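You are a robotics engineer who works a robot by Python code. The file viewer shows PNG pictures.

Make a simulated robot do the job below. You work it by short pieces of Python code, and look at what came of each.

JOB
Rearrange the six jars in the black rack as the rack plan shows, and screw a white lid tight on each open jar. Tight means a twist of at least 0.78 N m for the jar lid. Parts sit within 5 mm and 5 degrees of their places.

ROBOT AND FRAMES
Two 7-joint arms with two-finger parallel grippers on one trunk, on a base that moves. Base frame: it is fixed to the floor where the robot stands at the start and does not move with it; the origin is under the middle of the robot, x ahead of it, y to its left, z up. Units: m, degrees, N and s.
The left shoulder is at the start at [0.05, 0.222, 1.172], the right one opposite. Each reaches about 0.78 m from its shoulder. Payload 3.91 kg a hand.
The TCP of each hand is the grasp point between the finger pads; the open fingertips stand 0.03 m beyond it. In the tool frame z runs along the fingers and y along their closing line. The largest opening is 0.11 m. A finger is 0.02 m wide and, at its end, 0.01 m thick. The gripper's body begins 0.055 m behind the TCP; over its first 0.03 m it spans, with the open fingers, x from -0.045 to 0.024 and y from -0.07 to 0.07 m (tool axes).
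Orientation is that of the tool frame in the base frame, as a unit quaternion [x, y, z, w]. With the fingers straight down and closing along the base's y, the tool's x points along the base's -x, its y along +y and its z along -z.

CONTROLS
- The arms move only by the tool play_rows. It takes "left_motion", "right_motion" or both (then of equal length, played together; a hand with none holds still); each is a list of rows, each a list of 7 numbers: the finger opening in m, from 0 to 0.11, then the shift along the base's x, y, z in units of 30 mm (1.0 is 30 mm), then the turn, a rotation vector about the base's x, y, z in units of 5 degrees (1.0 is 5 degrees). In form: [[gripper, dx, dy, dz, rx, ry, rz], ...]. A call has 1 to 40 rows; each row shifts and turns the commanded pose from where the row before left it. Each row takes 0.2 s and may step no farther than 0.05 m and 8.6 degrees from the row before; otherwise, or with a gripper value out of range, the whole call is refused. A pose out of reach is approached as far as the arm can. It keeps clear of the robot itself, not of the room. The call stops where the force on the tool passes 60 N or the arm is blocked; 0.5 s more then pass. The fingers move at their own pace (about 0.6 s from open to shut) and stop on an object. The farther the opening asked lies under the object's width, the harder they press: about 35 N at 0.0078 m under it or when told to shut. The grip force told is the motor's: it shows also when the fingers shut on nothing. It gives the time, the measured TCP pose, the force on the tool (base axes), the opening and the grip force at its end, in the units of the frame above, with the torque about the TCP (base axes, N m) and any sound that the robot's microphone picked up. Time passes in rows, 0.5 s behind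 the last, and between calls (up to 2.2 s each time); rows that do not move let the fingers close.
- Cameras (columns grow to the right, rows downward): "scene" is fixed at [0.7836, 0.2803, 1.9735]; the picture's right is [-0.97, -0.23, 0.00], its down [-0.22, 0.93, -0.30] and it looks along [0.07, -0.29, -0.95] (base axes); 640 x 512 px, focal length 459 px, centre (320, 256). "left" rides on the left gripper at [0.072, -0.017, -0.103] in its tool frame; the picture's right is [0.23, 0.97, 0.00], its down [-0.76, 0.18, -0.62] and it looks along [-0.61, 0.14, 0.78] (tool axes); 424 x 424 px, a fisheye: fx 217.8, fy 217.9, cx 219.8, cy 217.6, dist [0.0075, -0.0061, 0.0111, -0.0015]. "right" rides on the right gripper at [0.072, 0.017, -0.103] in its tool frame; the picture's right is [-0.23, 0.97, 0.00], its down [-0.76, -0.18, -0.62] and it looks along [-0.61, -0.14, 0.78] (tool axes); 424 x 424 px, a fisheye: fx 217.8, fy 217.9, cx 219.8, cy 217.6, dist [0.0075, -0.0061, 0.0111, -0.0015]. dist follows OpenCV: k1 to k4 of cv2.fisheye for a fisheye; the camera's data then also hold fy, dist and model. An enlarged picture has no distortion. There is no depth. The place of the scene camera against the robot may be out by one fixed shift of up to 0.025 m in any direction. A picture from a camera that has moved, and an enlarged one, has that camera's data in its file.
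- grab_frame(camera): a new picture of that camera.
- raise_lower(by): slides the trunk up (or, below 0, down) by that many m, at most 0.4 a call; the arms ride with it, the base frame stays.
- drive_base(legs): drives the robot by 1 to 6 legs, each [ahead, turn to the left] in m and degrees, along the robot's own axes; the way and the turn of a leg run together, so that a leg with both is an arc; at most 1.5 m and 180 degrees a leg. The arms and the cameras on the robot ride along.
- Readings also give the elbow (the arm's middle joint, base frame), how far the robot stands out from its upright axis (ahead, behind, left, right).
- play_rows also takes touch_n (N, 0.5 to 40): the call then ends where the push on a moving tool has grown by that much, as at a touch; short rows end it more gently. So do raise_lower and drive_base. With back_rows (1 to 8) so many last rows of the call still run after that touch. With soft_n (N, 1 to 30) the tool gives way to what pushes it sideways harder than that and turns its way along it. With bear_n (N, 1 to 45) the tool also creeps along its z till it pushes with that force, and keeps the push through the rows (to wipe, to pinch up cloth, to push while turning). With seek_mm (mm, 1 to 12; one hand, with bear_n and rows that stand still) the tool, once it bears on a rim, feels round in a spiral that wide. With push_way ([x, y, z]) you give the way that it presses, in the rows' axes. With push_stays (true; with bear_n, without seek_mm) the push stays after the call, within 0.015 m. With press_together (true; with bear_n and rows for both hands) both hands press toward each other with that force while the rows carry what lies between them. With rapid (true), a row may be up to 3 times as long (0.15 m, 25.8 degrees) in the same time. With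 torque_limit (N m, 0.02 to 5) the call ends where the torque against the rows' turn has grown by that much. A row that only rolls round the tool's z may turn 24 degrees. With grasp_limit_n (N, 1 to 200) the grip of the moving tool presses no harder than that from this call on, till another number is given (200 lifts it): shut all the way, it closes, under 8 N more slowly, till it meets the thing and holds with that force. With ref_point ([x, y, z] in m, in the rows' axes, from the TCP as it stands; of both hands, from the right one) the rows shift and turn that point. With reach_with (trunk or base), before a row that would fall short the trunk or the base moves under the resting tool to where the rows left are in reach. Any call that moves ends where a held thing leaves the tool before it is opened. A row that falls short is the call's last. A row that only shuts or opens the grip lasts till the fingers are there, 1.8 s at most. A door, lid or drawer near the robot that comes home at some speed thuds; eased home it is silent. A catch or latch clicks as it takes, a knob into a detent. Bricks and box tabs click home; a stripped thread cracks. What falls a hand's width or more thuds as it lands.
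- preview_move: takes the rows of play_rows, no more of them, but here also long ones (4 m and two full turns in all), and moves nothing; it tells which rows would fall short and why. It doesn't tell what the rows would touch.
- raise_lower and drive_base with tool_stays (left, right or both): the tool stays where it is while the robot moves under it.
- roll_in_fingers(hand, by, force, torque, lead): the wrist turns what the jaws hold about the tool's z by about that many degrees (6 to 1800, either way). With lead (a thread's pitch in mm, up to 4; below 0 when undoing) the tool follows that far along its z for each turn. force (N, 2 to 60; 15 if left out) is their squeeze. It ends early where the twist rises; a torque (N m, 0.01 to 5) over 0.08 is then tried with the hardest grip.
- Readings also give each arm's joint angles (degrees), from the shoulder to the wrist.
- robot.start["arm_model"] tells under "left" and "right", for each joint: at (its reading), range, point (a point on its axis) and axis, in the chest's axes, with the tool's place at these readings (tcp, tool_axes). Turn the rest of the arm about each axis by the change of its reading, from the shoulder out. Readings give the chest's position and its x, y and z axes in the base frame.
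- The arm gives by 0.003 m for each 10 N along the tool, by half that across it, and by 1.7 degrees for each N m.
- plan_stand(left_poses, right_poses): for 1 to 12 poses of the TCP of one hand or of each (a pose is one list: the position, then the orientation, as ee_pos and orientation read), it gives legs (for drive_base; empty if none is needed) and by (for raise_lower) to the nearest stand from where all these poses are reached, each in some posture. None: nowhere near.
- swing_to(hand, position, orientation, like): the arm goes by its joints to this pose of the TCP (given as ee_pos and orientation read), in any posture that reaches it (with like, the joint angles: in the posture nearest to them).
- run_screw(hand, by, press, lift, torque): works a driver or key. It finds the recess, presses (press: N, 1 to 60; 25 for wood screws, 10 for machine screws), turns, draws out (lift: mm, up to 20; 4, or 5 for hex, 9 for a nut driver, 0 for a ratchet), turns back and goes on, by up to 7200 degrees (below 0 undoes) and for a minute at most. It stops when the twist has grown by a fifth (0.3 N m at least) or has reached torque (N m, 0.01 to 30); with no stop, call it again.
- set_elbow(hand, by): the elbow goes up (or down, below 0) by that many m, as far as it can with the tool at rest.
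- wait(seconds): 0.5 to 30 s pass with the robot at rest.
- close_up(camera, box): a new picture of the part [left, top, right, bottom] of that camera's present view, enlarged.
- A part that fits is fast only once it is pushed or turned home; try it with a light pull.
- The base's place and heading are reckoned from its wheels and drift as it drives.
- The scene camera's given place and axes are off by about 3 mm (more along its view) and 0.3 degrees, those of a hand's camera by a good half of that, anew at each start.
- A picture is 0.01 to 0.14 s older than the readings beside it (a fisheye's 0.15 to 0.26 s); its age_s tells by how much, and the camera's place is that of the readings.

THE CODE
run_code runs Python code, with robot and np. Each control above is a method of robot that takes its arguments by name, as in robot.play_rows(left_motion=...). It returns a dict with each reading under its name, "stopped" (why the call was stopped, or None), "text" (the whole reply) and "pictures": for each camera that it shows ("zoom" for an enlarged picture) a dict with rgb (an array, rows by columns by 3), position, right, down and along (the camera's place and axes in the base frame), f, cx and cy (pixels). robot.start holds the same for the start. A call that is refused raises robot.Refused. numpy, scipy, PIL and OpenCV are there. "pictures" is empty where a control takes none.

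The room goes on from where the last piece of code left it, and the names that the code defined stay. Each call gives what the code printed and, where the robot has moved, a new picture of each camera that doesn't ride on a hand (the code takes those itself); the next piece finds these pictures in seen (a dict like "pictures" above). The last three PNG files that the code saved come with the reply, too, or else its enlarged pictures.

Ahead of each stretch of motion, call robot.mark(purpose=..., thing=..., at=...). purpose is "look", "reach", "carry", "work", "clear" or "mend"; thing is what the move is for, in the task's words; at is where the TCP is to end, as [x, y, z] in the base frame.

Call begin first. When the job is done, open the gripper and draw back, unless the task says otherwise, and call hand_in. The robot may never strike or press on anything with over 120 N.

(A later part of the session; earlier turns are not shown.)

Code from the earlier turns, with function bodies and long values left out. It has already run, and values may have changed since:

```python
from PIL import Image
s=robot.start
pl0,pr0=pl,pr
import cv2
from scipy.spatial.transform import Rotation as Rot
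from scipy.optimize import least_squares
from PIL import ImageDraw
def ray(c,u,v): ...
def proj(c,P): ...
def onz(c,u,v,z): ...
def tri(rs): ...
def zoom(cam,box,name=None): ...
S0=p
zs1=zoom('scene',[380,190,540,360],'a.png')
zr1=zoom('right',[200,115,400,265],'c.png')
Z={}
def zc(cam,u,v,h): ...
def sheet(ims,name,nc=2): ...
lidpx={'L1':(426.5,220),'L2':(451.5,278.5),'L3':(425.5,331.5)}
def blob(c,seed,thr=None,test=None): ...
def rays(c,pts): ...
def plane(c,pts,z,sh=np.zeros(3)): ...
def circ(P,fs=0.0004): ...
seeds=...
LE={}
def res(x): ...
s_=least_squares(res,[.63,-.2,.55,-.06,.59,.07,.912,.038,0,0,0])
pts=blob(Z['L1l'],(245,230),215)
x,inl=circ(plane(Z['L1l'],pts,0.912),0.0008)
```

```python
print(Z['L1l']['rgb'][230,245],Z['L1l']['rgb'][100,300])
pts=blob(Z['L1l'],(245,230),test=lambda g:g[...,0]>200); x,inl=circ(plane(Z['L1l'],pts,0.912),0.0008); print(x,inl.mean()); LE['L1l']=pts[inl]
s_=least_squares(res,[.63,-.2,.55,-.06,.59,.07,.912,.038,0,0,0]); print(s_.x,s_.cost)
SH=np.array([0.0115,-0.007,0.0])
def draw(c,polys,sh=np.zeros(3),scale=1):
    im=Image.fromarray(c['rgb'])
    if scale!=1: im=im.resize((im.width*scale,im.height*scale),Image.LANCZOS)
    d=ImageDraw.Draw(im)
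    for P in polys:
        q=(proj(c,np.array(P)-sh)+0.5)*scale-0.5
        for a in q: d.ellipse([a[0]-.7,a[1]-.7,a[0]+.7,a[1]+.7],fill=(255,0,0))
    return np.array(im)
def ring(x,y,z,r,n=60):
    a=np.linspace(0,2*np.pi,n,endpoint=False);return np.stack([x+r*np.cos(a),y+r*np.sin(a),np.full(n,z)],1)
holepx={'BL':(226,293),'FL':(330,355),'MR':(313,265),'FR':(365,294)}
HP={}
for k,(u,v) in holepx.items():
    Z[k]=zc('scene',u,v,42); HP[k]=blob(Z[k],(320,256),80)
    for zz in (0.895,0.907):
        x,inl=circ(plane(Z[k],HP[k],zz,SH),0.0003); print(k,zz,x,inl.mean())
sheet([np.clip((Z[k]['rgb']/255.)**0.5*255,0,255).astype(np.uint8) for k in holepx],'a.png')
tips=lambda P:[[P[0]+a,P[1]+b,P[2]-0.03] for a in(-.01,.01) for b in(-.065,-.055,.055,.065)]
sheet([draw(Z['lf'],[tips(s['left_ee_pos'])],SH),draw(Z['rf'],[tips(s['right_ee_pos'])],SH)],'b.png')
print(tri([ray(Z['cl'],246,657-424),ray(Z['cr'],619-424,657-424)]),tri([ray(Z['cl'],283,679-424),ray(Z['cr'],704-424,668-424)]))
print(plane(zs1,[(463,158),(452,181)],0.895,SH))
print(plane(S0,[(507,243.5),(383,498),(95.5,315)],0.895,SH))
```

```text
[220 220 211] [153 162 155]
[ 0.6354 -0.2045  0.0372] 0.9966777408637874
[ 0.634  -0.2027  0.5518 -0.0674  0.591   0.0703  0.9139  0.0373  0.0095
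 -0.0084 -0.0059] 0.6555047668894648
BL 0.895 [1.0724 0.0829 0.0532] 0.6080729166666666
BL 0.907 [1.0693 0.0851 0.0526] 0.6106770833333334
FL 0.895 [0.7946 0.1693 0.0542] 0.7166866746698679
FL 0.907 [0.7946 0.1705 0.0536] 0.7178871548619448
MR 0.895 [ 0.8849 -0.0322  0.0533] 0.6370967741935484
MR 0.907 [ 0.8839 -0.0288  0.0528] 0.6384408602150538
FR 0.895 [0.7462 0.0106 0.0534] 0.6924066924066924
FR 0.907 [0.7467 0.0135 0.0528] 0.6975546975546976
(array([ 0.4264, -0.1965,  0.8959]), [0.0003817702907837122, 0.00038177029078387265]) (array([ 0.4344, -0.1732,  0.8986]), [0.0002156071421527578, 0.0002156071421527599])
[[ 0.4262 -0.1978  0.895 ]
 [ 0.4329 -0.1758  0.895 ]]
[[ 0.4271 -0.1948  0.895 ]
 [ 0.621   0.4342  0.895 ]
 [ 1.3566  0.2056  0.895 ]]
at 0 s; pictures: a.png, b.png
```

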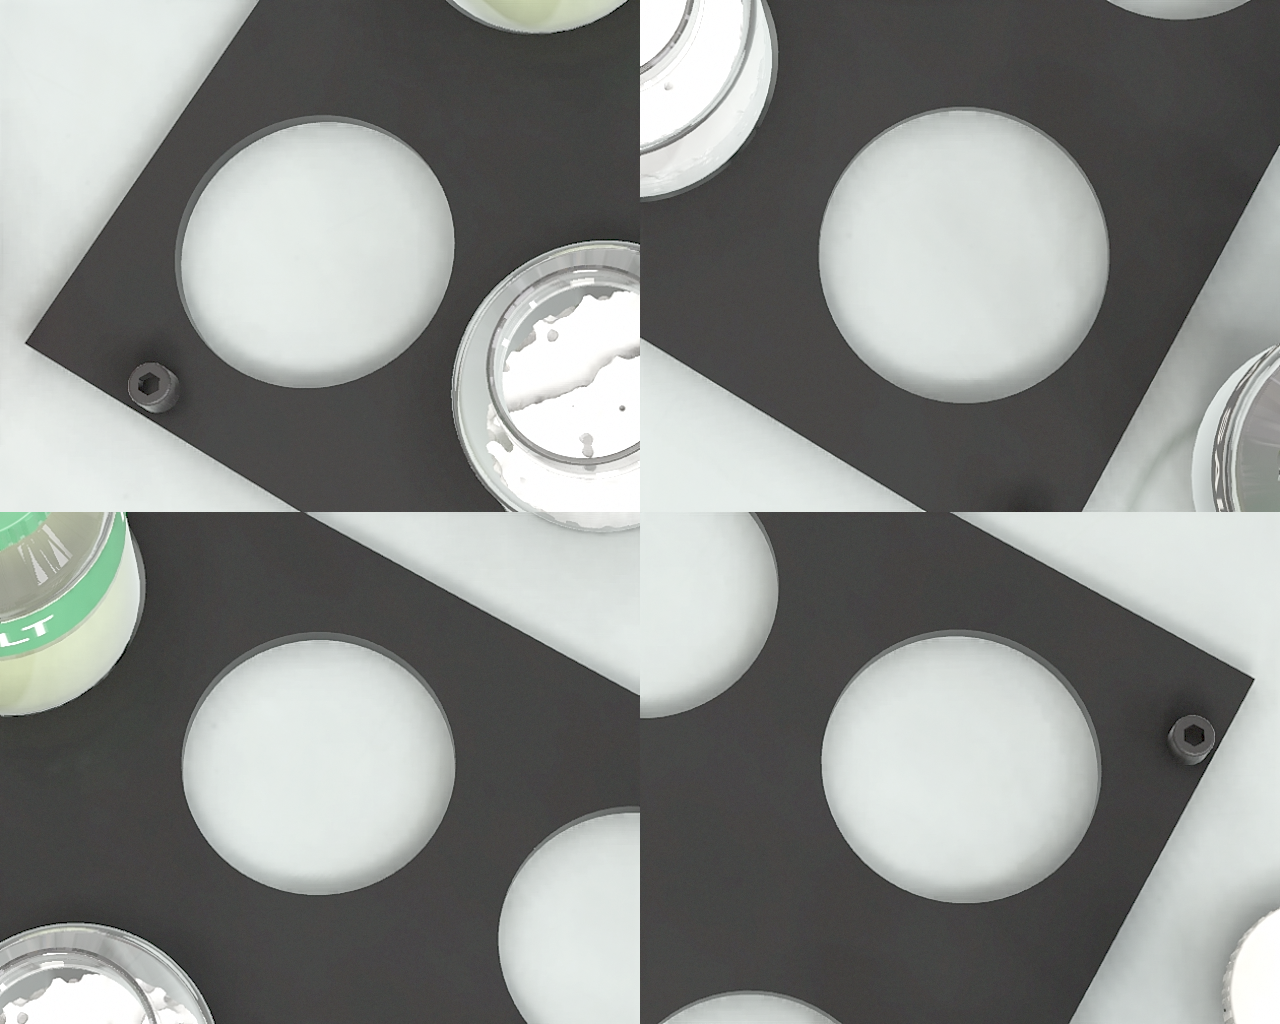

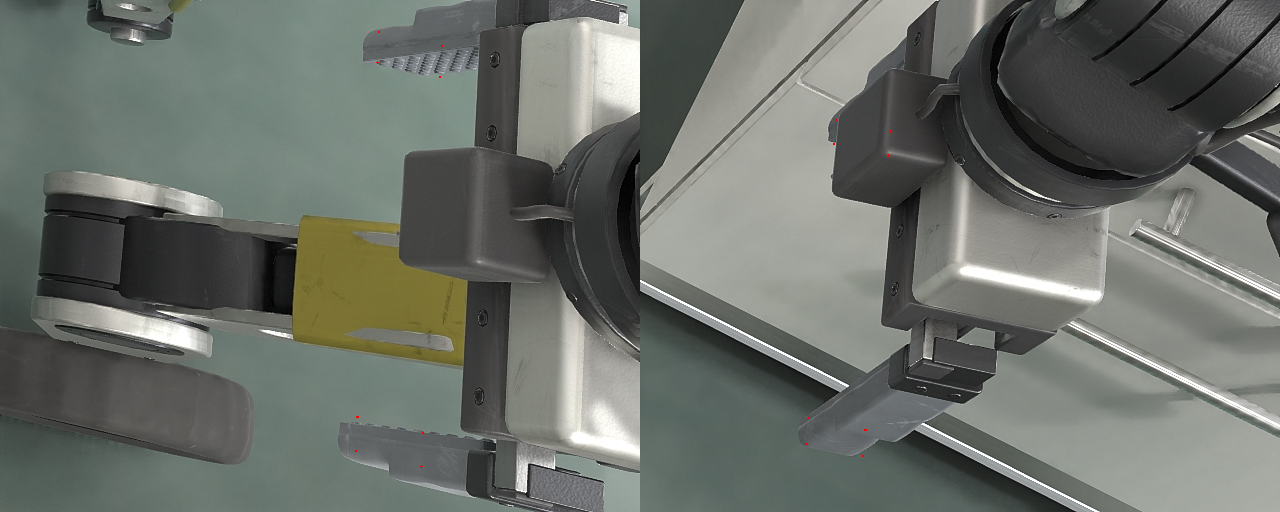

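```python
ZT=0.897
obs={'wB':{'rim':[(222,140),(404,143),(312,62),(313,221)],'sh':[(184,205),(451,205),(315,320),(222,285),(420,280)],'bot':[(330,449),(240,413),(420,405),(280,439),(380,437)]},
'wC':{'rim':[(881-640,155),(1067-640,160),(975-640,74),(975-640,241)],'sh':[(828-640,215),(1101-640,215),(960-640,335),(870-640,303),(1060-640,300)],'bot':[(940-640,447),(850-640,408),(1030-640,406),(890-640,436),(990-640,437)]}}
def res2(x):
    out=[]
    for i,k in enumerate(('wB','wC')):
        c=x[2*i:2*i+2]
        for nm,zz,r in(('rim',x[4],x[5]),('sh',x[6],x[7]),('bot',ZT,x[7])):
            out.append(np.linalg.norm(plane(Z[k],obs[k][nm],zz,SH)[:,:2]-c,axis=1)-r)
    return np.concatenate(out)*1000
s2=least_squares(res2,[.95,-.3,.8,-.22,1.06,.033,1.02,.05]);print(s2.x,s2.fun)
x=s2.x
ims=[draw(Z[k],[ring(*x[2*i:2*i+2],x[4],x[5]),ring(*x[2*i:2*i+2],x[6],x[7]),ring(*x[2*i:2*i+2],ZT,x[7])],SH) for i,k in enumerate(('wB','wC'))]
sheet(ims,'a.png')
tops={'pink':[(117,213),(240,90),(343,190),(215,309),(150,132),(310,270)],'green':[(820-640,175),(935-640,69),(1035-640,160),(920-640,266),(850-640,103),(1005-640,232)],'lava':[(884-640,755-512),(1005-640,635-512),(1128-640,765-512),(1005-640,884-512)]}
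for k in tops:
    for zz in (1.05,1.06,1.07,1.08):
        P=plane(Z[k],tops[k],zz,SH); s3=least_squares(lambda x:np.linalg.norm(P[:,:2]-x[:2],axis=1)-x[2],[*P[:,:2].mean(0),.03]);print(k,zz,s3.x)
P=plane(Z['wA'],[(194,730-512),(297,624-512),(398,725-512),(295,826-512)],x[4],SH);print(least_squares(lambda x:np.linalg.norm(P[:,:2]-x[:2],axis=1)-x[2],[*P[:,:2].mean(0),.03]).x)
P=plane(Z['pink'],[(390,430),(529,290),(480,388),(330,418),(515,340)],ZT,SH);print('pink bot',least_squares(lambda x:np.linalg.norm(P[:,:2]-x[:2],axis=1)-x[2],[*P[:,:2].mean(0),.05]).x)
P=plane(Z['lavl'],[(215,73),(130,100),(300,100),(103,135),(330,140)],ZT);print('lava bot',least_squares(lambda x:np.linalg.norm(P[:,:2]-x[:2],axis=1)-x[2],[.65,.2,.05]).x)
```

```text
[ 0.9657 -0.267   0.8062 -0.2064  1.0534  0.0339  1.0095  0.0517] [ 0.3246  0.0897 -0.1236  0.1371  0.4001  0.1932 -0.2066 -0.1057  0.8675
  0.5425 -0.5374 -1.0626 -0.1952  0.1239 -0.2618  0.2137 -0.0861 -0.2936
 -0.5628  0.7112 -0.3853  0.7032 -0.4161  0.744  -0.1591 -1.3837  0.4624
  0.2664]
pink 1.05 [1.2451 0.132  0.0385]
pink 1.06 [1.2402 0.1335 0.0381]
pink 1.07 [1.2353 0.1351 0.0377]
pink 1.08 [1.2305 0.1366 0.0373]
green 1.05 [ 1.0249 -0.0767  0.0382]
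green 1.06 [ 1.0224 -0.0729  0.0377]
green 1.07 [ 1.0199 -0.0691  0.0373]
green 1.08 [ 1.0174 -0.0653  0.0369]
lava 1.05 [0.6423 0.2183 0.0383]
lava 1.06 [0.6439 0.2189 0.0378]
lava 1.07 [0.6456 0.2195 0.0374]
lava 1.08 [0.6472 0.2201 0.037 ]
[0.933  0.1272 0.0339]
pink bot [1.243  0.1314 0.0524]
lava bot [0.6451 0.219  0.0516]
at 0 s; pictures: a.png
```

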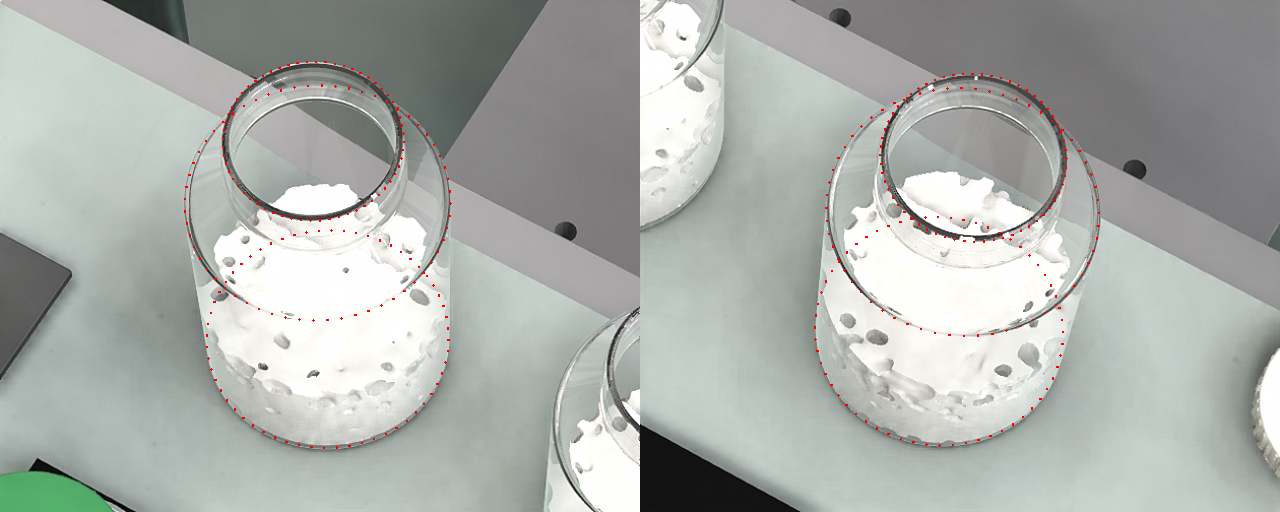

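```python
th=np.radians(-17.2); U=np.array([np.cos(th),np.sin(th),0]); V=np.array([-np.sin(th),np.cos(th),0]); O=np.array([0.4265,-0.1965,0])
def T(P):
    P=np.array(P,float)
    if P.shape[-1]==2: P=np.concatenate([P,np.zeros(P.shape[:-1]+(1,))],-1)
    d=P-O; return np.stack([d@U,d@V,P[...,2]],-1)
def B(u,v,z=0): return O+u*U+v*V+np.array([0,0,z])
Z['cardb']=zoom('scene',[140,80,290,260],'a.png')
Z['legs']=zoom('scene',[490,290,640,460],'b.png')
Z['legl']=zoom('left',[120,0,270,70]);Z['legr']=zoom('right',[170,0,330,60])
sheet([Z['legl']['rgb'],Z['legr']['rgb']],'c.png')
print('plate',T(plane(S0,[(206,244),(261,162)],0.9,SH)),'posts',T(plane(S0,[(190.5,222.5),(234.5,160.5)],0.9,SH)))
for zz in (0.95,1.0,1.05,1.1): print(zz,T(plane(S0,[(157,246),(264,98)],zz,SH)))
for zz in (1.2,1.25,1.3,1.35,1.4): print(zz,T(plane(S0,[(55,163)],zz,SH)))
print('stanchion BL base',T(plane(S0,[(147,355)],0.02,SH)))
for zz in (0.9,0.95,1.0): print(zz,T(plane(S0,[(32,306),(325,511)],zz,SH)))
print('front stanchion',T(onz(pl0,324,67,0.02)),onz(pl0,324,67,0.02),T(onz(pl0,303,67,0.0)))
print('wheels',plane(S0,[(505,423),(563,430),(514,331)],0.1,SH))
print('cabinet',plane(S0,[(503,216),(640,283)],0.0,SH), onz(pr0,116,72,0))
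print('robot in table frame',T([0.003,0.0015]))
print('table feet',T(onz(pl0,160,86,0)),T(onz(pl0,249,132,0)))
```

```text
plate [[0.6429 0.3812 0.9   ]
 [0.6478 0.1208 0.9   ]] posts [[0.709  0.3537 0.9   ]
 [0.7102 0.1522 0.9   ]]
0.95 [[ 0.7197  0.4518  0.95  ]
 [ 0.722  -0.0215  0.95  ]]
1.0 [[0.6949 0.4569 1.    ]
 [0.6971 0.0068 1.    ]]
1.05 [[0.6702 0.4621 1.05  ]
 [0.6723 0.0351 1.05  ]]
1.1 [[0.6454 0.4673 1.1   ]
 [0.6474 0.0634 1.1   ]]
1.2 [[0.8608 0.441  1.2   ]]
1.25 [[0.819  0.4485 1.25  ]]
1.3 [[0.7771 0.4561 1.3   ]]
1.35 [[0.7352 0.4636 1.35  ]]
1.4 [[0.6934 0.4712 1.4   ]]
stanchion BL base [[0.929  0.7657 0.02  ]]
0.9 [[0.9106 0.7177 0.9   ]
 [0.0933 0.7422 0.9   ]]
0.95 [[0.8781 0.7102 0.95  ]
 [0.0989 0.7336 0.95  ]]
1.0 [[0.8456 0.7028 1.    ]
 [0.1045 0.725  1.    ]]
front stanchion [-0.6103  0.7734  0.02  ] [0.0722 0.7228 0.02  ] [-0.5262  0.6765  0.    ]
wheels [[ 0.0848  0.1919  0.1   ]
 [-0.1339  0.1668  0.1   ]
 [ 0.0875 -0.1691  0.1   ]]
cabinet [[ 0.1542 -0.7141 -0.    ]
 [-0.4715 -0.5317  0.    ]] [ 0.1612 -0.7063  0.    ]
robot in table frame [-0.4631  0.0639  0.    ]
table feet [0.015  0.0265 0.    ] [0.0081 0.6392 0.    ]
at 0 s; pictures: a.png, b.png, c.png
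```

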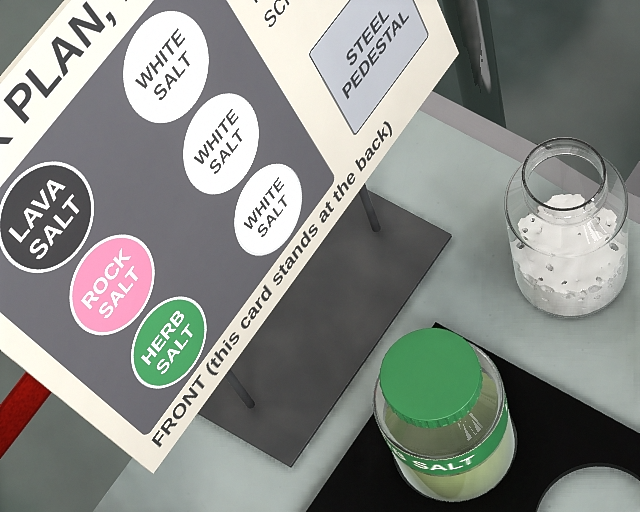

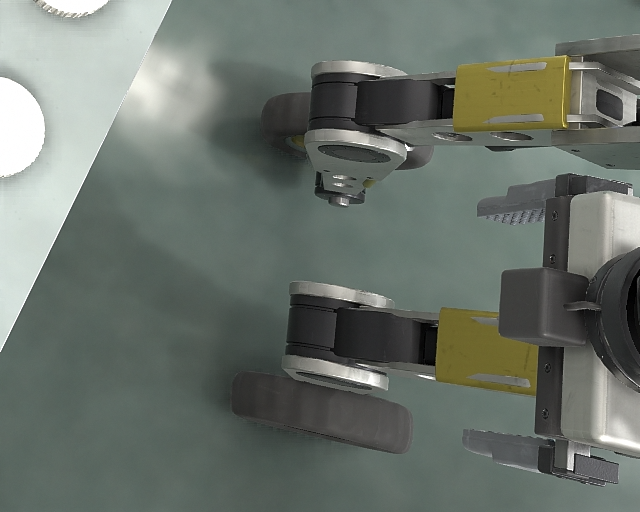

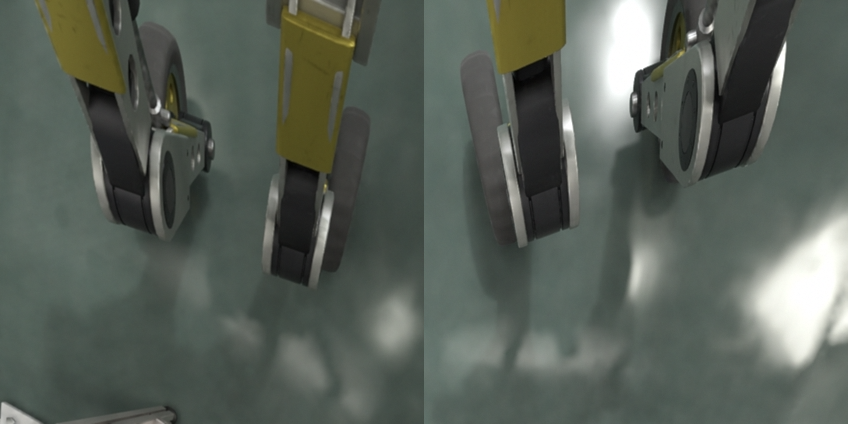

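```python
AM=robot.start['arm_model']
def rotm(a,t):
    K=np.array([[0,-a[2],a[1]],[a[2],0,-a[0]],[-a[1],a[0],0]]);return np.eye(3)+np.sin(t)*K+(1-np.cos(t))*K@K
ARM={h:dict(at=np.array(AM[h]['at']),pt=np.array(AM[h]['point']),ax=np.array([np.array(a)/np.linalg.norm(a) for a in AM[h]['axis']]),rng=np.array(AM[h]['range']),tcp=np.array(AM[h]['tcp']),R=np.array(AM[h]['tool_axes']).T) for h in('left','right')}
def fk(h,q):
    A=ARM[h];R=np.eye(3);t=np.zeros(3);pts=[];axs=[]
    for i in range(7):
        pts.append(R@A['pt'][i]+t);axs.append(R@A['ax'][i])
        Ri=rotm(A['ax'][i],np.radians(q[i]-A['at'][i]));ti=A['pt'][i]-Ri@A['pt'][i]
        t=R@ti+t;R=R@Ri
    return R@A['tcp']+t,R@A['R'],np.array(pts),np.array(axs)
def ik(h,p,R,q0,margin=3,it=80):
    A=ARM[h];q=np.array(q0,float);lo=A['rng'][:,0]+margin;hi=A['rng'][:,1]-margin
    q=np.clip(q,lo,hi)
    for _ in range(it):
        P,Q,pts,axs=fk(h,q)
        e=np.r_[p-P,0.3*Rot.from_matrix(R@Q.T).as_rotvec()]
        if np.linalg.norm(e)<2e-4: break
        J=np.vstack([np.cross(axs,P-pts).T,0.3*axs.T])
        for _2 in range(2):
            dq=np.degrees(J.T@np.linalg.solve(J@J.T+2e-4*np.eye(6),e))
            bad=((q<=lo)&(dq<0))|((q>=hi)&(dq>0))
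            if not bad.any():break
            J[:,bad]=0
        dq*=min(1,20/max(abs(dq).max(),1e-9));q=np.clip(q+dq,lo,hi)
    return q,np.linalg.norm(e)
for h in ARM:
    P,R,pts,axs=fk(h,np.zeros(7));print(h,P,'\n',R,'\n',pts,'\n',axs)
# what the cameras rule out for the trunk's front
for zz in (0.6,0.7,0.8,0.9,1.0,1.1):
    row=[]
    for yy in (-0.2,-0.1,0,0.1,0.2):
        xs=np.arange(-0.2,0.4,0.005);P=np.stack([xs,xs*0+yy,xs*0+zz],1)
        ok=np.zeros(len(xs),bool)
        for c in (pl0,pr0):
            q=proj(c,P);ok|=(q[:,1]>0)&(q[:,0]>0)&(q[:,0]<424)&(np.hypot(q[:,0]-212,q[:,1]-212)<235)
        q=proj(S0,P-SH);ok|=(q[:,0]<640)
        row.append(round(xs[ok][0],3))
    print(zz,row)
qd=[0,1,0,0]
for P in ([1.242,0.133,1.06],[1.069,0.085,1.07],[0.884,-0.03,1.07]):
    print(robot.plan_stand(left_poses=[P+qd])['text'])
```

```text
left [ 0.0499  0.2223 -0.7757] 
 [[-1.      0.0001 -0.0001]
 [ 0.0001  1.     -0.    ]
 [ 0.0001 -0.     -1.    ]] 
 [[ 0.05    0.1578  0.    ]
 [ 0.05    0.2222  0.    ]
 [ 0.05    0.2222 -0.0893]
 [ 0.0699  0.2221 -0.2977]
 [ 0.0499  0.2222 -0.3898]
 [ 0.0499  0.2222 -0.5857]
 [ 0.0499  0.2222 -0.6407]] 
 [[ 0.     -1.      0.    ]
 [ 1.      0.     -0.0001]
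 [ 0.0001 -0.      1.    ]
 [-0.     -1.      0.    ]
 [ 0.0002  0.      1.    ]
 [ 0.     -1.      0.    ]
 [ 0.0001  0.      1.    ]]
right [ 0.05   -0.2223 -0.7756] 
 [[-1.      0.      0.0001]
 [ 0.      1.     -0.    ]
 [-0.0001 -0.     -1.    ]] 
 [[ 0.05   -0.1578  0.    ]
 [ 0.05   -0.2222  0.    ]
 [ 0.05   -0.2223 -0.0893]
 [ 0.0701 -0.2222 -0.2976]
 [ 0.05   -0.2223 -0.3897]
 [ 0.05   -0.2223 -0.5856]
 [ 0.0501 -0.2223 -0.6406]] 
 [[ 0.     -1.      0.    ]
 [-1.      0.     -0.    ]
 [-0.     -0.0001 -1.    ]
 [-0.     -1.      0.0001]
 [ 0.0002 -0.0001 -1.    ]
 [-0.     -1.      0.0001]
 [ 0.0001 -0.     -1.    ]]
0.6 [np.float64(-0.085), np.float64(-0.09), np.float64(-0.09), np.float64(-0.095), np.float64(-0.095)]
0.7 [np.float64(-0.02), np.float64(-0.025), np.float64(-0.025), np.float64(-0.025), np.float64(-0.03)]
0.8 [np.float64(0.045), np.float64(0.04), np.float64(0.04), np.float64(0.04), np.float64(0.035)]
0.9 [np.float64(0.11), np.float64(0.105), np.float64(0.105), np.float64(0.105), np.float64(0.1)]
1.0 [np.float64(0.175), np.float64(0.17), np.float64(0.17), np.float64(0.17), np.float64(0.165)]
1.1 [np.float64(0.24), np.float64(0.235), np.float64(0.235), np.float64(0.23), np.float64(0.2)]
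legs: [[0.0, 26.6], [1.3416, 0.0], [0.0, -116.6]]
by: 0.0
legs: [[0.0, 36.9], [1.125, 0.0], [0.0, -126.9]]
by: 0.0
legs: [[0.0, 45.0], [0.3182, 0.0], [0.0, -135.0]]
by: 0.0
at 0 s; pictures: scene
```

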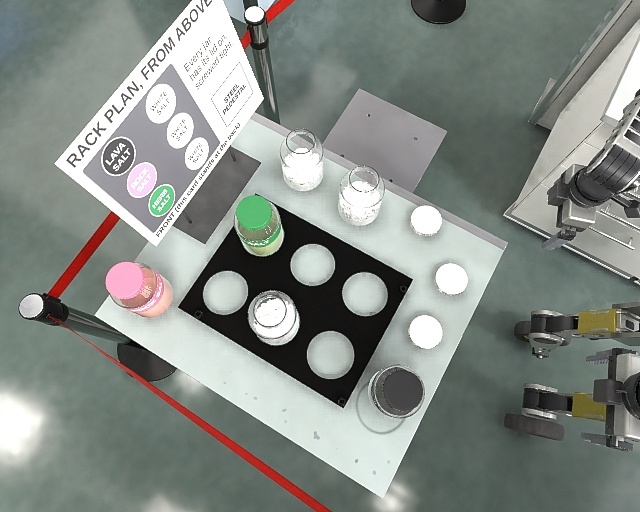

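```python
print('L ankle outer disc front',tri([ray(Z['legs'],283,362)[0:2] and (Z['legs']['position']+SH,ray(Z['legs'],283,362)[1]),ray(Z['legl'],315,287),ray(Z['legr'],755-424,168)]))
print('R ankle outer disc front',tri([(Z['legs']['position']+SH,ray(Z['legs'],311,70)[1]),ray(Z['legl'],103,222),ray(Z['legr'],521-424,248)]))
for zz in (0.08,0.1,0.12,0.14):
    print(zz,'Lwheel',plane(Z['legs'],[(234,375),(233,412),(408,452),(411,412)],zz,SH)[:,:2].ravel(),plane(Z['legl'],[(337,270)],zz)[:,:2],'Rwheel',plane(Z['legs'],[(265,100),(263,135)],zz,SH)[:,:2].ravel(),plane(Z['legr'],[(497-424,240)],zz)[:,:2])
# low bar: intersect rays with the plane u = const
def onu(c,px,u0):
    o,d=ray(c,*px);t=(u0-(o-O)@U)/(d@U);return T(o+t*d)
for u0 in (0,0.01,0.02): print(u0,onu(pl0,(205,111),u0),onu(pr0,(285,97),u0),onu(zr1,(150,68),u0))
def Rt(psi,al):
    "psi: heading in table frame, al: pitch below level; camera on top / far side"
    ps=np.radians(psi)+th;a=np.radians(al)
    z=np.array([np.cos(a)*np.cos(ps),np.cos(a)*np.sin(ps),-np.sin(a)]);x=np.array([np.sin(a)*np.cos(ps),np.sin(a)*np.sin(ps),np.cos(a)])
    return np.array([x,np.cross(z,x),z]).T
Pt={'pink':T([1.242,0.133])[:2],'lava':T([0.644,0.219])[:2],'wB':T([.9657,-.267])[:2],'wC':T([.8062,-.2064])[:2],'FL':T([.7946,.1705])[:2],'ML':T([.932,.128])[:2],'BL':T([1.0693,.0851])[:2],'FR':T([.7467,.0135])[:2],'MR':T([.8839,-.0288])[:2],'BR':T([1.022,-.072])[:2],'L1':T([.6345,-.2035])[:2],'L2':T([.552,-.0675])[:2],'L3':T([.5912,.0703])[:2]}
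print(Pt)
def wd(stand,h,key,z,psi,al,off,cz=1.172):
    R=Rt(psi,al);W=B(*Pt[key],z)-(0.19+off)*R[:,2]
    hd=np.radians(stand[2])+th;Sx=B(stand[0],stand[1],cz)+rotm([0,0,1],hd)@np.array([.05,.2222 if h=='left' else -.2222,0])
    return round(float(np.linalg.norm(W-Sx)),3)
for st in [(-0.15,.30,0),(-.175,.30,-10),(-.19,.30,-15),(-.19,.33,-15),(-.2,.33,-20)]:
    print(st,'pink',wd(st,'left','pink',1.048,3,15,.016),wd(st,'left','pink',1.048,3,25,.016),'BL',wd(st,'left','BL',1.048,-5,55,.018),'BRl',wd(st,'left','BR',1.048,-18,50,.018),'MRl',wd(st,'left','MR',1.048,0,90,.025),'L1',wd(st,'left','L1',.9,0,90,.03),'| BRr',wd(st,'right','BR',.98,18,15,.01),'wB',wd(st,'right','wB',.98,3,15,.01),'ML',wd(st,'right','ML',.98,75,15,.01),'FR',wd(st,'right','FR',.98,40,15,.01))
r=robot.preview_move(left_motion=[[0.11,0,0,0,0,0,4]]*9,right_motion=[[0.11,0,0,0,0,0,-4]]*9);print({k:v for k,v in r.items() if k!='pictures'})
```

```text
L ankle outer disc front (array([0.1746, 0.1602, 0.4628]), [0.002470792587528869, 0.006620977694968204, 0.005220294980920956])
R ankle outer disc front (array([ 0.178 , -0.1594,  0.4728]), [0.007061201892043052, 0.006369347832693163, 0.0008078426164385717])
0.08 Lwheel [ 0.0798  0.1597  0.0761  0.205  -0.1464  0.2023 -0.1467  0.1531] [[0.0744 0.2068]] Rwheel [ 0.0772 -0.2075  0.0749 -0.1589] [[ 0.0696 -0.2056]]
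0.1 Lwheel [ 0.0873  0.1609  0.0837  0.2057 -0.1365  0.2031 -0.1368  0.1544] [[0.0779 0.2059]] Rwheel [ 0.0847 -0.2024  0.0825 -0.1543] [[ 0.0743 -0.2049]]
0.12 Lwheel [ 0.0949  0.1621  0.0913  0.2065 -0.1265  0.2038 -0.1268  0.1556] [[0.0815 0.205 ]] Rwheel [ 0.0923 -0.1973  0.0901 -0.1498] [[ 0.0791 -0.2041]]
0.14 Lwheel [ 0.1024  0.1633  0.0989  0.2072 -0.1166  0.2046 -0.1169  0.1569] [[0.085  0.2042]] Rwheel [ 0.0999 -0.1922  0.0977 -0.1452] [[ 0.0838 -0.2034]]
0 [0.     0.3341 0.1563] [-0.      0.3338  0.1333] [-0.      0.3471  0.1399]
0.01 [0.01   0.3359 0.1051] [0.01   0.3694 0.0149] [0.01   0.3841 0.0222]
0.02 [0.02   0.3377 0.054 ] [ 0.02    0.405  -0.1035] [ 0.02    0.4212 -0.0954]
{'pink': array([0.6816, 0.5559]), 'lava': array([0.0849, 0.4612]), 'wB': array([0.5359, 0.0921]), 'wC': array([0.3656, 0.1028]), 'FL': array([0.2431, 0.4594]), 'ML': array([0.3869, 0.4595]), 'BL': array([0.5308, 0.4591]), 'FR': array([0.2438, 0.2953]), 'MR': array([0.3874, 0.2955]), 'BR': array([0.5321, 0.295 ]), 'L1': array([0.2008, 0.0548]), 'L2': array([0.0817, 0.1603]), 'L3': array([0.0784, 0.3036])}
(-0.15, 0.3, 0) pink 0.588 0.597 BL 0.517 BRl 0.539 MRl 0.545 L1 0.558 | BRr 0.495 wB 0.465 ML 0.499 FR 0.258
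(-0.175, 0.3, -10) pink 0.576 0.585 BL 0.503 BRl 0.523 MRl 0.529 L1 0.541 | BRr 0.556 wB 0.526 ML 0.558 FR 0.312
(-0.19, 0.3, -15) pink 0.573 0.582 BL 0.499 BRl 0.517 MRl 0.523 L1 0.533 | BRr 0.588 wB 0.56 ML 0.589 FR 0.341
(-0.19, 0.33, -15) pink 0.572 0.581 BL 0.502 BRl 0.528 MRl 0.535 L1 0.558 | BRr 0.581 wB 0.56 ML 0.58 FR 0.334
(-0.2, 0.33, -20) pink 0.565 0.574 BL 0.494 BRl 0.518 MRl 0.525 L1 0.546 | BRr 0.608 wB 0.589 ML 0.607 FR 0.36
{'stopped': None, 'text': 'every row is in reach', 'every row is in reach': ''}
at 0 s; pictures: scene
```

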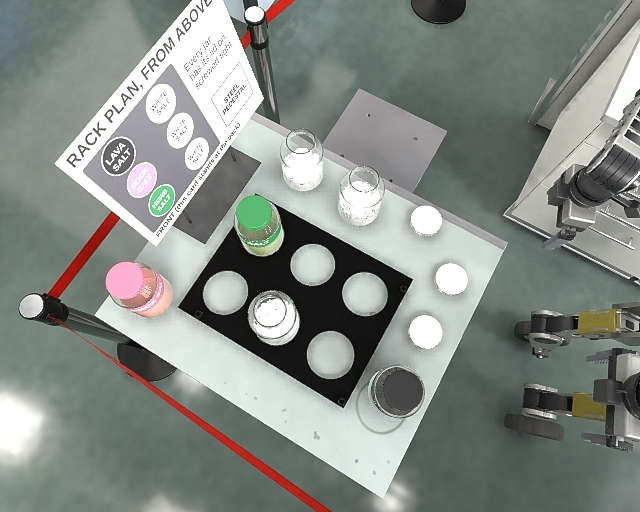

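```python
def chest_of(stand,cz=1.172):
    return B(stand[0],stand[1],cz),rotm([0,0,1],np.radians(stand[2])+th)
def family(h,P,R,ch):
    C,RC=ch;p=RC.T@(P-C);Rl=RC.T@R;out=[]
    for q3 in range(-140,21,10):
        A=ARM[h];old=A['rng'].copy();A['rng'][2]=[q3-3.01,q3+3.01]
        for q5,q6 in((-90,60),(0,40),(-150,40),(90,-40)):
            q,e=ik(h,p,Rl,[90,15,q3,50,q5,q6,0],it=40)
            if e<1e-3:
                out.append((q,T(C+RC@fk(h,q)[2][3])));break
        A['rng']=old
    return out
def gp(key,z,psi,al,off):
    R=Rt(psi,al);return B(*Pt[key],z)-off*R[:,2],R
keys=[('left','pink',1.048,3,20,.016),('left','L1',.9,-45,90,.03),('left','L2',.9,-45,90,.03),('left','MR',1.04,-20,90,.03),('left','MR',1.08,-20,90,.03),('right','ML',.98,75,15,.01),('right','BR',.98,20,15,.01),('right','wB',.98,25,15,.01),('right','wC',.98,70,15,.01),('right','FR',.98,50,15,.01)]
for st in [(-.15,.27,-5),(-.16,.28,-8),(-.175,.30,-10)]:
    print(st)
    for k in keys:
        F=family(k[0],*gp(*k[1:]),chest_of(st))
        if F:
            m=min(F,key=lambda f:abs(f[0][2]+80))
            print('  ',k[:3],wd(st,*k),'q3',round(F[0][0][2]),round(F[-1][0][2]),m[0].round(),m[1].round(2))
        else: print('  ',k[:3],wd(st,*k),'none')
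```

```text
(-0.15, 0.27, -5)
   ('left', 'pink', 1.048) 0.575 q3 -140 20 [  82.   26.  -80.   32. -135.   21.   38.] [0.2  0.58 1.14]
   ('left', 'L1', 0.9) 0.518 q3 -90 -90 [ 81. -20. -90.  64. -99.  89.  44.] [0.18 0.34 1.13]
   ('left', 'L2', 0.9) 0.369 q3 -120 -80 [  60.   -5.  -80.  110. -116.  111.   68.] [0.17 0.42 1.03]
   ('left', 'MR', 1.04) 0.513 q3 -140 -70 [ 95.  15. -80.  66. -90. 102.  36.] [0.21 0.52 1.2 ]
   ('left', 'MR', 1.08) 0.522 q3 -140 -70 [100.  13. -80.  62. -87. 105.  35.] [0.21 0.51 1.22]
   ('right', 'ML', 0.98) 0.529 q3 -140 -30 [ 67.  -2. -80.  59. -57.  23. -62.] [0.16 0.05 1.06]
   ('right', 'BR', 0.98) 0.524 q3 -140 -90 [ 73.   5. -90.  61.  -1. -33. -96.] [0.16 0.01 1.08]
   ('right', 'wB', 0.98) 0.502 q3 -140 20 [  68.   33.  -80.   70. -150.    9.   45.] [ 0.11 -0.12  1.08]
   ('right', 'wC', 0.98) 0.459 q3 -140 20 [ 65.  52. -80.  85. -25.  41. -90.] [ 0.04 -0.19  1.09]
   ('right', 'FR', 0.98) 0.296 q3 -140 -20 [  68.   37. -100.  127.  -13.  -39.  -98.] [ 0.1  -0.14  1.08]
(-0.16, 0.28, -8)
   ('left', 'pink', 1.048) 0.573 q3 -140 20 [  82.   29.  -80.   33. -137.   22.   41.] [0.2  0.58 1.14]
   ('left', 'L1', 0.9) 0.523 q3 -100 -80 [  74.  -19.  -80.   62. -111.   96.   42.] [0.17 0.34 1.1 ]
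   ('left', 'L2', 0.9) 0.373 q3 -120 -80 [  62.   -3.  -80.  109. -114.  109.   69.] [0.18 0.42 1.03]
   ('left', 'MR', 1.04) 0.515 q3 -140 -70 [ 95.  17. -80.  65. -91. 102.  37.] [0.22 0.52 1.2 ]
   ('left', 'MR', 1.08) 0.523 q3 -140 -70 [ 99.  15. -80.  62. -88. 105.  35.] [0.21 0.51 1.22]
   ('right', 'ML', 0.98) 0.545 q3 -140 -40 [ 67.  -7. -80.  52. -50.  28. -70.] [0.14 0.07 1.06]
   ('right', 'BR', 0.98) 0.541 q3 -140 -90 [ 73.  -0. -90.  53.   0. -27. -98.] [0.14 0.04 1.09]
   ('right', 'wB', 0.98) 0.523 q3 -140 20 [  69.   27.  -80.   62. -118.    7.   11.] [ 0.1  -0.1   1.08]
   ('right', 'wC', 0.98) 0.481 q3 -140 20 [ 67.  46. -80.  78. -25.  45. -90.] [ 0.03 -0.17  1.09]
   ('right', 'FR', 0.98) 0.311 q3 -140 -20 [  70.   35. -100.  124.  -11.  -34.  -98.] [ 0.07 -0.13  1.08]
(-0.175, 0.3, -10)
   ('left', 'pink', 1.048) 0.579 q3 -140 -30 [  82.   27.  -80.   27. -135.   21.   39.] [0.2  0.58 1.14]
   ('left', 'L1', 0.9) 0.541 none
   ('left', 'L2', 0.9) 0.392 q3 -120 -80 [  64.   -4.  -80.  104. -113.  107.   67.] [0.17 0.43 1.05]
   ('left', 'MR', 1.04) 0.528 q3 -140 -60 [ 95.  15. -80.  60. -92. 102.  35.] [0.21 0.52 1.2 ]
   ('left', 'MR', 1.08) 0.536 q3 -140 -70 [100.  13. -80.  56. -89. 105.  34.] [0.21 0.51 1.22]
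   ('right', 'ML', 0.98) 0.558 q3 -140 -40 [ 69.  -9. -80.  44. -43.  33. -77.] [0.12 0.09 1.07]
   ('right', 'BR', 0.98) 0.556 q3 -140 -90 [  74.   -4.  -90.   45.    2.  -20. -100.] [0.12 0.06 1.09]
   ('right', 'wB', 0.98) 0.547 q3 -140 20 [ 71.  21. -80.  50. -61.   8. -46.] [ 0.09 -0.06  1.08]
   ('right', 'wC', 0.98) 0.508 q3 -140 20 [ 68.  41. -80.  68. -25.  52. -91.] [ 0.02 -0.14  1.09]
   ('right', 'FR', 0.98) 0.325 q3 -140 -20 [  44.   34.  -70.  121. -159.   30.   33.] [-0.01 -0.11  0.99]
at 0 s; pictures: none, as the robot has not moved
```

```python
last=robot.start
def pose(h,r=None):
    r=r or last
    return np.array(r[h+'_ee_pos']),Rot.from_quat(r[h+'_orientation']).as_matrix()
def rows_from(P0,R0,seq):
    out=[]
    for g,P,R in seq:
        out.append([float(g),*((P-P0)/0.03).tolist(),*(np.degrees(Rot.from_matrix(R@R0.T).as_rotvec())/5).tolist()]);P0,R0=P,R
    return out
def prev_at(st,h,ks):
    C,RC=chest_of(st);C0=np.array(last['chest position'])
    P0,R0=pose(h)
    seq=[(.11,P0+[.03,0,0],Rt(17.2+(-90 if h=='left' else 90),90)),(.11,P0+[.08,0,0],Rt(17.2,80))]
    for k in ks:
        P,R=gp(*k);seq.append((.11,C0+RC.T@(P-C),RC.T@R))
    return robot.preview_move(**{h+'_motion':rows_from(P0,R0,seq)})['text']
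for st in [(-.15,.25,-5),(-.16,.25,-8),(-.16,.28,-8),(-.18,.25,-10)]:
    print(st)
    print('  L1',prev_at(st,'left',[('L1',1.0,-45,90,.03),('L1',.9,-45,90,.03)]))
    print('  pink',wd(st,'left','pink',1.048,5,20,.016),prev_at(st,'left',[('pink',1.06,5,20,.1),('pink',1.048,5,20,.016),('pink',1.08,5,20,.016)]))
    print('  right',prev_at(st,'right',[('ML',.98,75,15,.1),('ML',.98,75,15,.01),('BR',1.0,20,15,.01),('BR',.98,20,15,.01),('wC',.98,70,15,.01),('wB',.98,20,15,.01),('FR',.98,50,15,.01)]))
```

```text
(-0.15, 0.25, -5)
  L1 left hand would fall short: row 3, 4 (row 3: the arm would meet the other arm; short by 0.086 m and 9.0 degrees; another posture of the arm reaches the last pose; with reach_with the robot looks for a place from which the rows are in reach)
  pink 0.577 every row is in reach
  right every row is in reach
(-0.16, 0.25, -8)
  L1 left hand would fall short: row 3, 4 (row 3: the arm would meet the other arm; short by 0.065 m and 7.0 degrees; no clear posture reaches the last pose from here; it does with the base 0.1 m ahead and 0.0 to the left; it does with the tool turned by [12.0, -9.0, 0.0] degrees about the base axes; with reach_with the robot looks for a place from which the rows are in reach)
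  pink 0.576 every row is in reach
  right every row is in reach
(-0.16, 0.28, -8)
  L1 left hand would fall short: row 3, 4 (row 3: the arm would meet the other arm; short by 0.094 m and 9.0 degrees; no clear posture reaches the last pose from here; it does with the base 0.1 m ahead and 0.0 to the left; it does with the tool turned by [2.0, -15.0, 0.0] degrees about the base axes; with reach_with the robot looks for a place from which the rows are in reach)
  pink 0.573 every row is in reach
  right every row is in reach
(-0.18, 0.25, -10)
  L1 left hand would fall short: row 3, 4 (row 3: the arm would meet the other arm; short by 0.047 m and 5.0 degrees; no clear posture reaches the last pose from here; it does with the base 0.1 m ahead and 0.0 to the left; it does with the tool turned by [5.0, -30.0, 0.0] degrees about the base axes; with reach_with the robot looks for a place from which the rows are in reach)
  pink 0.589 left hand would fall short: row 4 (row 4: the arm is stretched; short by 0.007 m and 0.0 degrees; another posture of the arm reaches the last pose; with reach_with the robot looks for a place from which the rows are in reach)
  right every row is in reach
at 0 s; pictures: scene
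```

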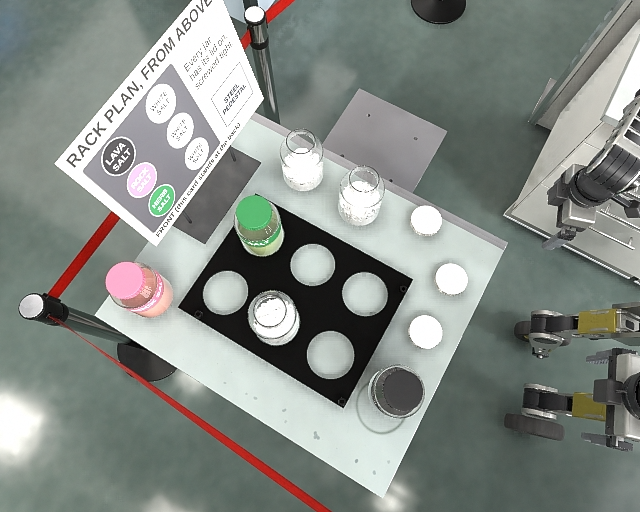

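```python
def prev2(st,kl,kr):
    C,RC=chest_of(st);C0=np.array(last['chest position']);kw={}
    for h,ks in(('left',kl),('right',kr)):
        P0,R0=pose(h)
        seq=[(.11,P0+[.03,0,0],Rt(17.2+(-90 if h=='left' else 90),90)),(.11,P0+[.08,0,0],Rt(17.2,80))]
        for k in ks:
            P,R=gp(*k);seq.append((.10,C0+RC.T@(P-C),RC.T@R))
        kw[h+'_motion']=rows_from(P0,R0,seq)
    return robot.preview_move(**kw)['text']
for st in [(-.15,.25,-5),(-.16,.25,-8),(-.16,.28,-8)]:
    print(st)
    for ps in (60,100,-60):
        print('  L1',ps,prev2(st,[('L3',1.1,30,90,.03),('L1',1.0,ps,90,.03),('L1',.9,ps,90,.03)],[('wC',.98,75,15,.01)]*3))
    print('  L2',prev2(st,[('L3',1.1,30,90,.03),('L2',1.0,0,90,.03),('L2',.9,0,90,.03)],[('wB',.98,20,15,.01)]*3))
    for hole,ps in (('ML',75),('MR',45),('FR',60)):
        kl=[(hole,1.1,60,90,.03),(hole,1.1,100,90,.03)]+[(hole,1.043,a,90,.03) for a in range(100,-221,-40)]
        print('  cap',hole,prev2(st,kl,[(hole,.972,ps,12,.012)]*len(kl)))
```

```text
(-0.15, 0.25, -5)
  L1 60 every row is in reach
  L1 100 left hand would fall short: row 4, 5 (row 4: the arm would meet the robot's body; short by 0.042 m and 10.0 degrees; another posture of the arm reaches the last pose; with reach_with the robot looks for a place from which the rows are in reach)
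  L1 -60 every row is in reach
  L2 every row is in reach
  cap ML left hand would fall short: row 13 (row 13: joint 7 at its end (1 is at the shoulder); short by 0.0 m and 6.0 degrees; another posture of the arm reaches the last pose; with reach_with the robot looks for a place from which the rows are in reach)
  cap MR every row is in reach
  cap FR every row is in reach
(-0.16, 0.25, -8)
  L1 60 every row is in reach
  L1 100 left hand would fall short: row 4, 5 (row 4: the arm would meet the robot's body; short by 0.022 m and 5.0 degrees; no clear posture reaches the last pose from here; it does with the base 0.1 m ahead and 0.0 to the left; it does with the tool turned by [13.0, -7.0, 0.0] degrees about the base axes; with reach_with the robot looks for a place from which the rows are in reach)
  L1 -60 every row is in reach
  L2 every row is in reach
  cap ML left hand would fall short: row 13 (row 13: joint 7 at its end (1 is at the shoulder); short by 0.0 m and 6.0 degrees; another posture of the arm reaches the last pose; with reach_with the robot looks for a place from which the rows are in reach)
  cap MR every row is in reach
  cap FR every row is in reach
(-0.16, 0.28, -8)
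  L1 60 every row is in reach
  L1 100 left hand would fall short: row 4, 5 (row 4: the arm would meet the robot's body; short by 0.03 m and 7.0 degrees; no clear posture reaches the last pose from here; it does with the base 0.1 m ahead and 0.0 to the left; it does with the tool turned by [5.0, -14.0, 0.0] degrees about the base axes; with reach_with the robot looks for a place from which the rows are in reach)
  L1 -60 every row is in reach
  L2 every row is in reach
  cap ML every row is in reach
  cap MR every row is in reach
  cap FR every row is in reach
at 0 s; pictures: scene
```

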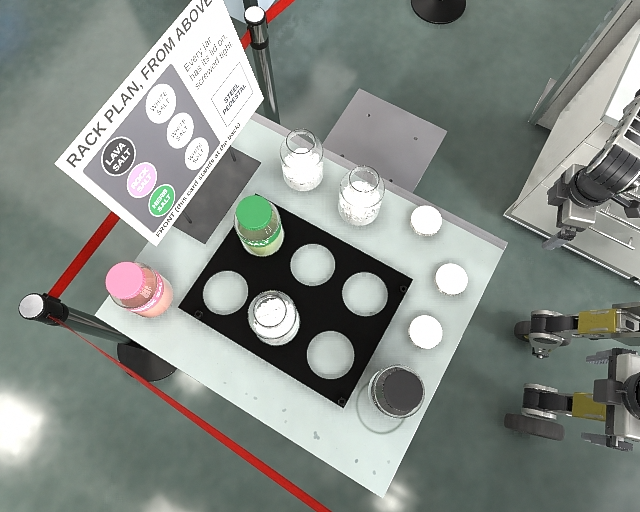

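```python
def base_T(r=None):
    r=r or last
    x,y,hd=r['robot x, y, heading'];return np.r_[T([x,y])[:2],hd-np.degrees(th)]
b0=base_T();goal=np.array([-0.245,0.266,-7.]);H=80
sd=lambda a:np.sin(np.radians(a));cd=lambda a:np.cos(np.radians(a))
rr=np.linalg.solve([[sd(H)-sd(b0[2]),sd(H)-sd(goal[2])],[cd(b0[2])-cd(H),cd(goal[2])-cd(H)]],goal[:2]-b0[:2])
legs=[[float(rr[0]*np.radians(H-b0[2])),float(H-b0[2])],[float(rr[1]*np.radians(H-goal[2])),float(goal[2]-H)]];print(legs)
C,RC=chest_of(goal)
robot.mark(purpose='reach',thing='herb salt jar in the black rack',at=(C+RC@np.array([.363,.167,.054])).round(3).tolist())
last=robot.drive_base(legs=legs);print(last['text']);print(base_T())
```

```text
[[0.16378782763664188, 62.7], [0.1578303525513788, -87.0]]
clock: 9.9
left_ee_pos: [0.5679, 0.33, 1.2261]
left_orientation: [-0.04, 0.999, 0.0, 0.0]
left_wrist_force: [-0.4, 0.3, 0.5]
left_wrist_torque: [0.0, 0.0, 0.0]
left_finger_gap: 0.1101
left_finger_force: 0.1
left_joint angles: [120.3, 41.4, -80.5, 101.1, -59.8, 112.9, -112.1]
left_elbow: [0.4354, 0.5581, 1.294]
right_ee_pos: [0.6421, -0.0135, 1.1212]
right_orientation: [-0.04, 0.999, 0.001, 0.0]
right_wrist_force: [-0.6, 0.0, -0.6]
right_wrist_torque: [0.02, 0.03, 0.02]
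right_finger_gap: 0.1099
right_finger_force: 0.1
right_joint angles: [101.8, 44.4, -78.3, 104.5, -76.3, 106.9, -116.9]
right_elbow: [0.5175, -0.2605, 1.2235]
trunk travel left (down, up): [-0.414, 0.068]
robot x, y, heading: [0.2155, 0.1329, 4.4]
stands out: [0.458, 0.293, 0.47, 0.482]
chest position: [0.2157, 0.1331, 1.1738]
chest axes: [[0.9968, 0.08, 0.0], [-0.08, 0.9968, 0.0], [0.0, 0.0, 1.0]]
stops so far: 1
stopped in leg 2: the robot was blocked (the scanner: something stands in the base's way); the commanded pose is now the measured one
[-0.299   0.2523 21.6   ]
at 10 s; pictures: scene
```

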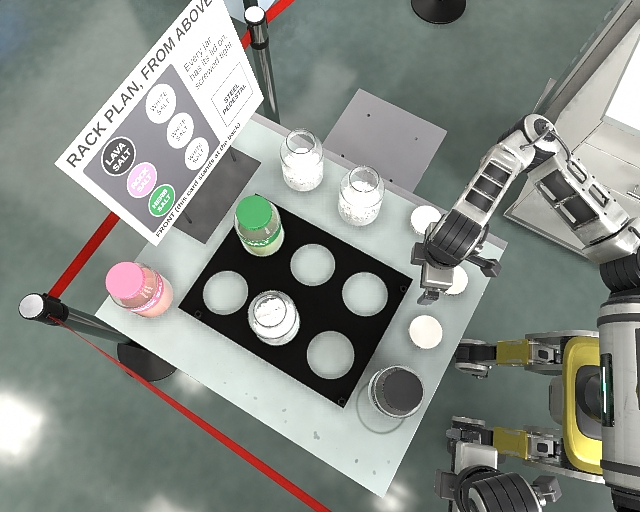

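```python
def after(legs,r=None):
    x,y,hd=(r or last)['robot x, y, heading']
    for d,t in legs:
        n=50
        for i in range(n):
            a=np.radians(hd+t/n/2);x+=d/n*np.cos(a);y+=d/n*np.sin(a);hd+=t/n
    return np.r_[T([x,y])[:2],hd-np.degrees(th)]
def P7(P,R): return [*map(float,P),*map(float,Rot.from_matrix(R).as_quat())]
for h in ('left','right'):
  for u in (0.3,0.35,0.4,0.45,0.5,0.55):
    r=robot.plan_stand(**{h+'_poses':[P7(B(u,0.2,1.05),Rt(0,90))]})
    print(h,u,r.get('legs'),r.get('by'),after(r['legs']).round(3) if r.get('legs') is not None else r['text'])
for u in (0.25,0.28,0.31,0.34,0.37,0.4):
    r=robot.plan_stand(left_poses=[P7(B(u,0.47,1.05),Rt(0,90))],right_poses=[P7(B(u,0.03,1.05),Rt(0,90))])
    print('both',u,r.get('legs'),r.get('by'),after(r['legs']).round(3) if r.get('legs') is not None else r['text'])
Z['body']=zoom('scene',[420,290,640,500],'a.png')
pl=robot.grab_frame(camera='left')['pictures']['left'];pr=robot.grab_frame(camera='right')['pictures']['right']
def up2(c): return np.array(Image.fromarray(c['rgb']).resize((848,848),Image.LANCZOS))
sheet([up2(pl),up2(pr)],'b.png')
```

```text
left 0.3 [[0.0, 45.0], [-0.1061, 0.0], [0.0, -105.0]] 0.0 [ -0.341   0.155 -38.4  ]
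left 0.35 [[0.0, 45.0], [-0.1061, 0.0], [0.0, -135.0]] 0.0 [ -0.341   0.155 -68.4  ]
left 0.4 [[0.0, 45.0], [-0.1061, 0.0], [0.0, -135.0]] 0.0 [ -0.341   0.155 -68.4  ]
left 0.45 None None legs: None
by: None
left 0.5 None None legs: None
by: None
left 0.55 None None legs: None
by: None
right 0.3 [[0.0, -90.0], [-0.075, 0.0], [0.0, 105.0]] 0.0 [-0.327  0.322 36.6  ]
right 0.35 [[0.0, -90.0], [-0.075, 0.0], [0.0, 120.0]] 0.0 [-0.327  0.322 51.6  ]
right 0.4 [[0.0, -90.0], [-0.075, 0.0], [0.0, 120.0]] 0.0 [-0.327  0.322 51.6  ]
right 0.45 None None legs: None
by: None
right 0.5 None None legs: None
by: None
right 0.55 None None legs: None
by: None
both 0.25 None None legs: None
by: None
both 0.28 None None legs: None
by: None
both 0.31 None None legs: None
by: None
both 0.34 None None legs: None
by: None
both 0.37 None None legs: None
by: None
both 0.4 None None legs: None
by: None
at 10 s; pictures: scene, a.png, b.png
```

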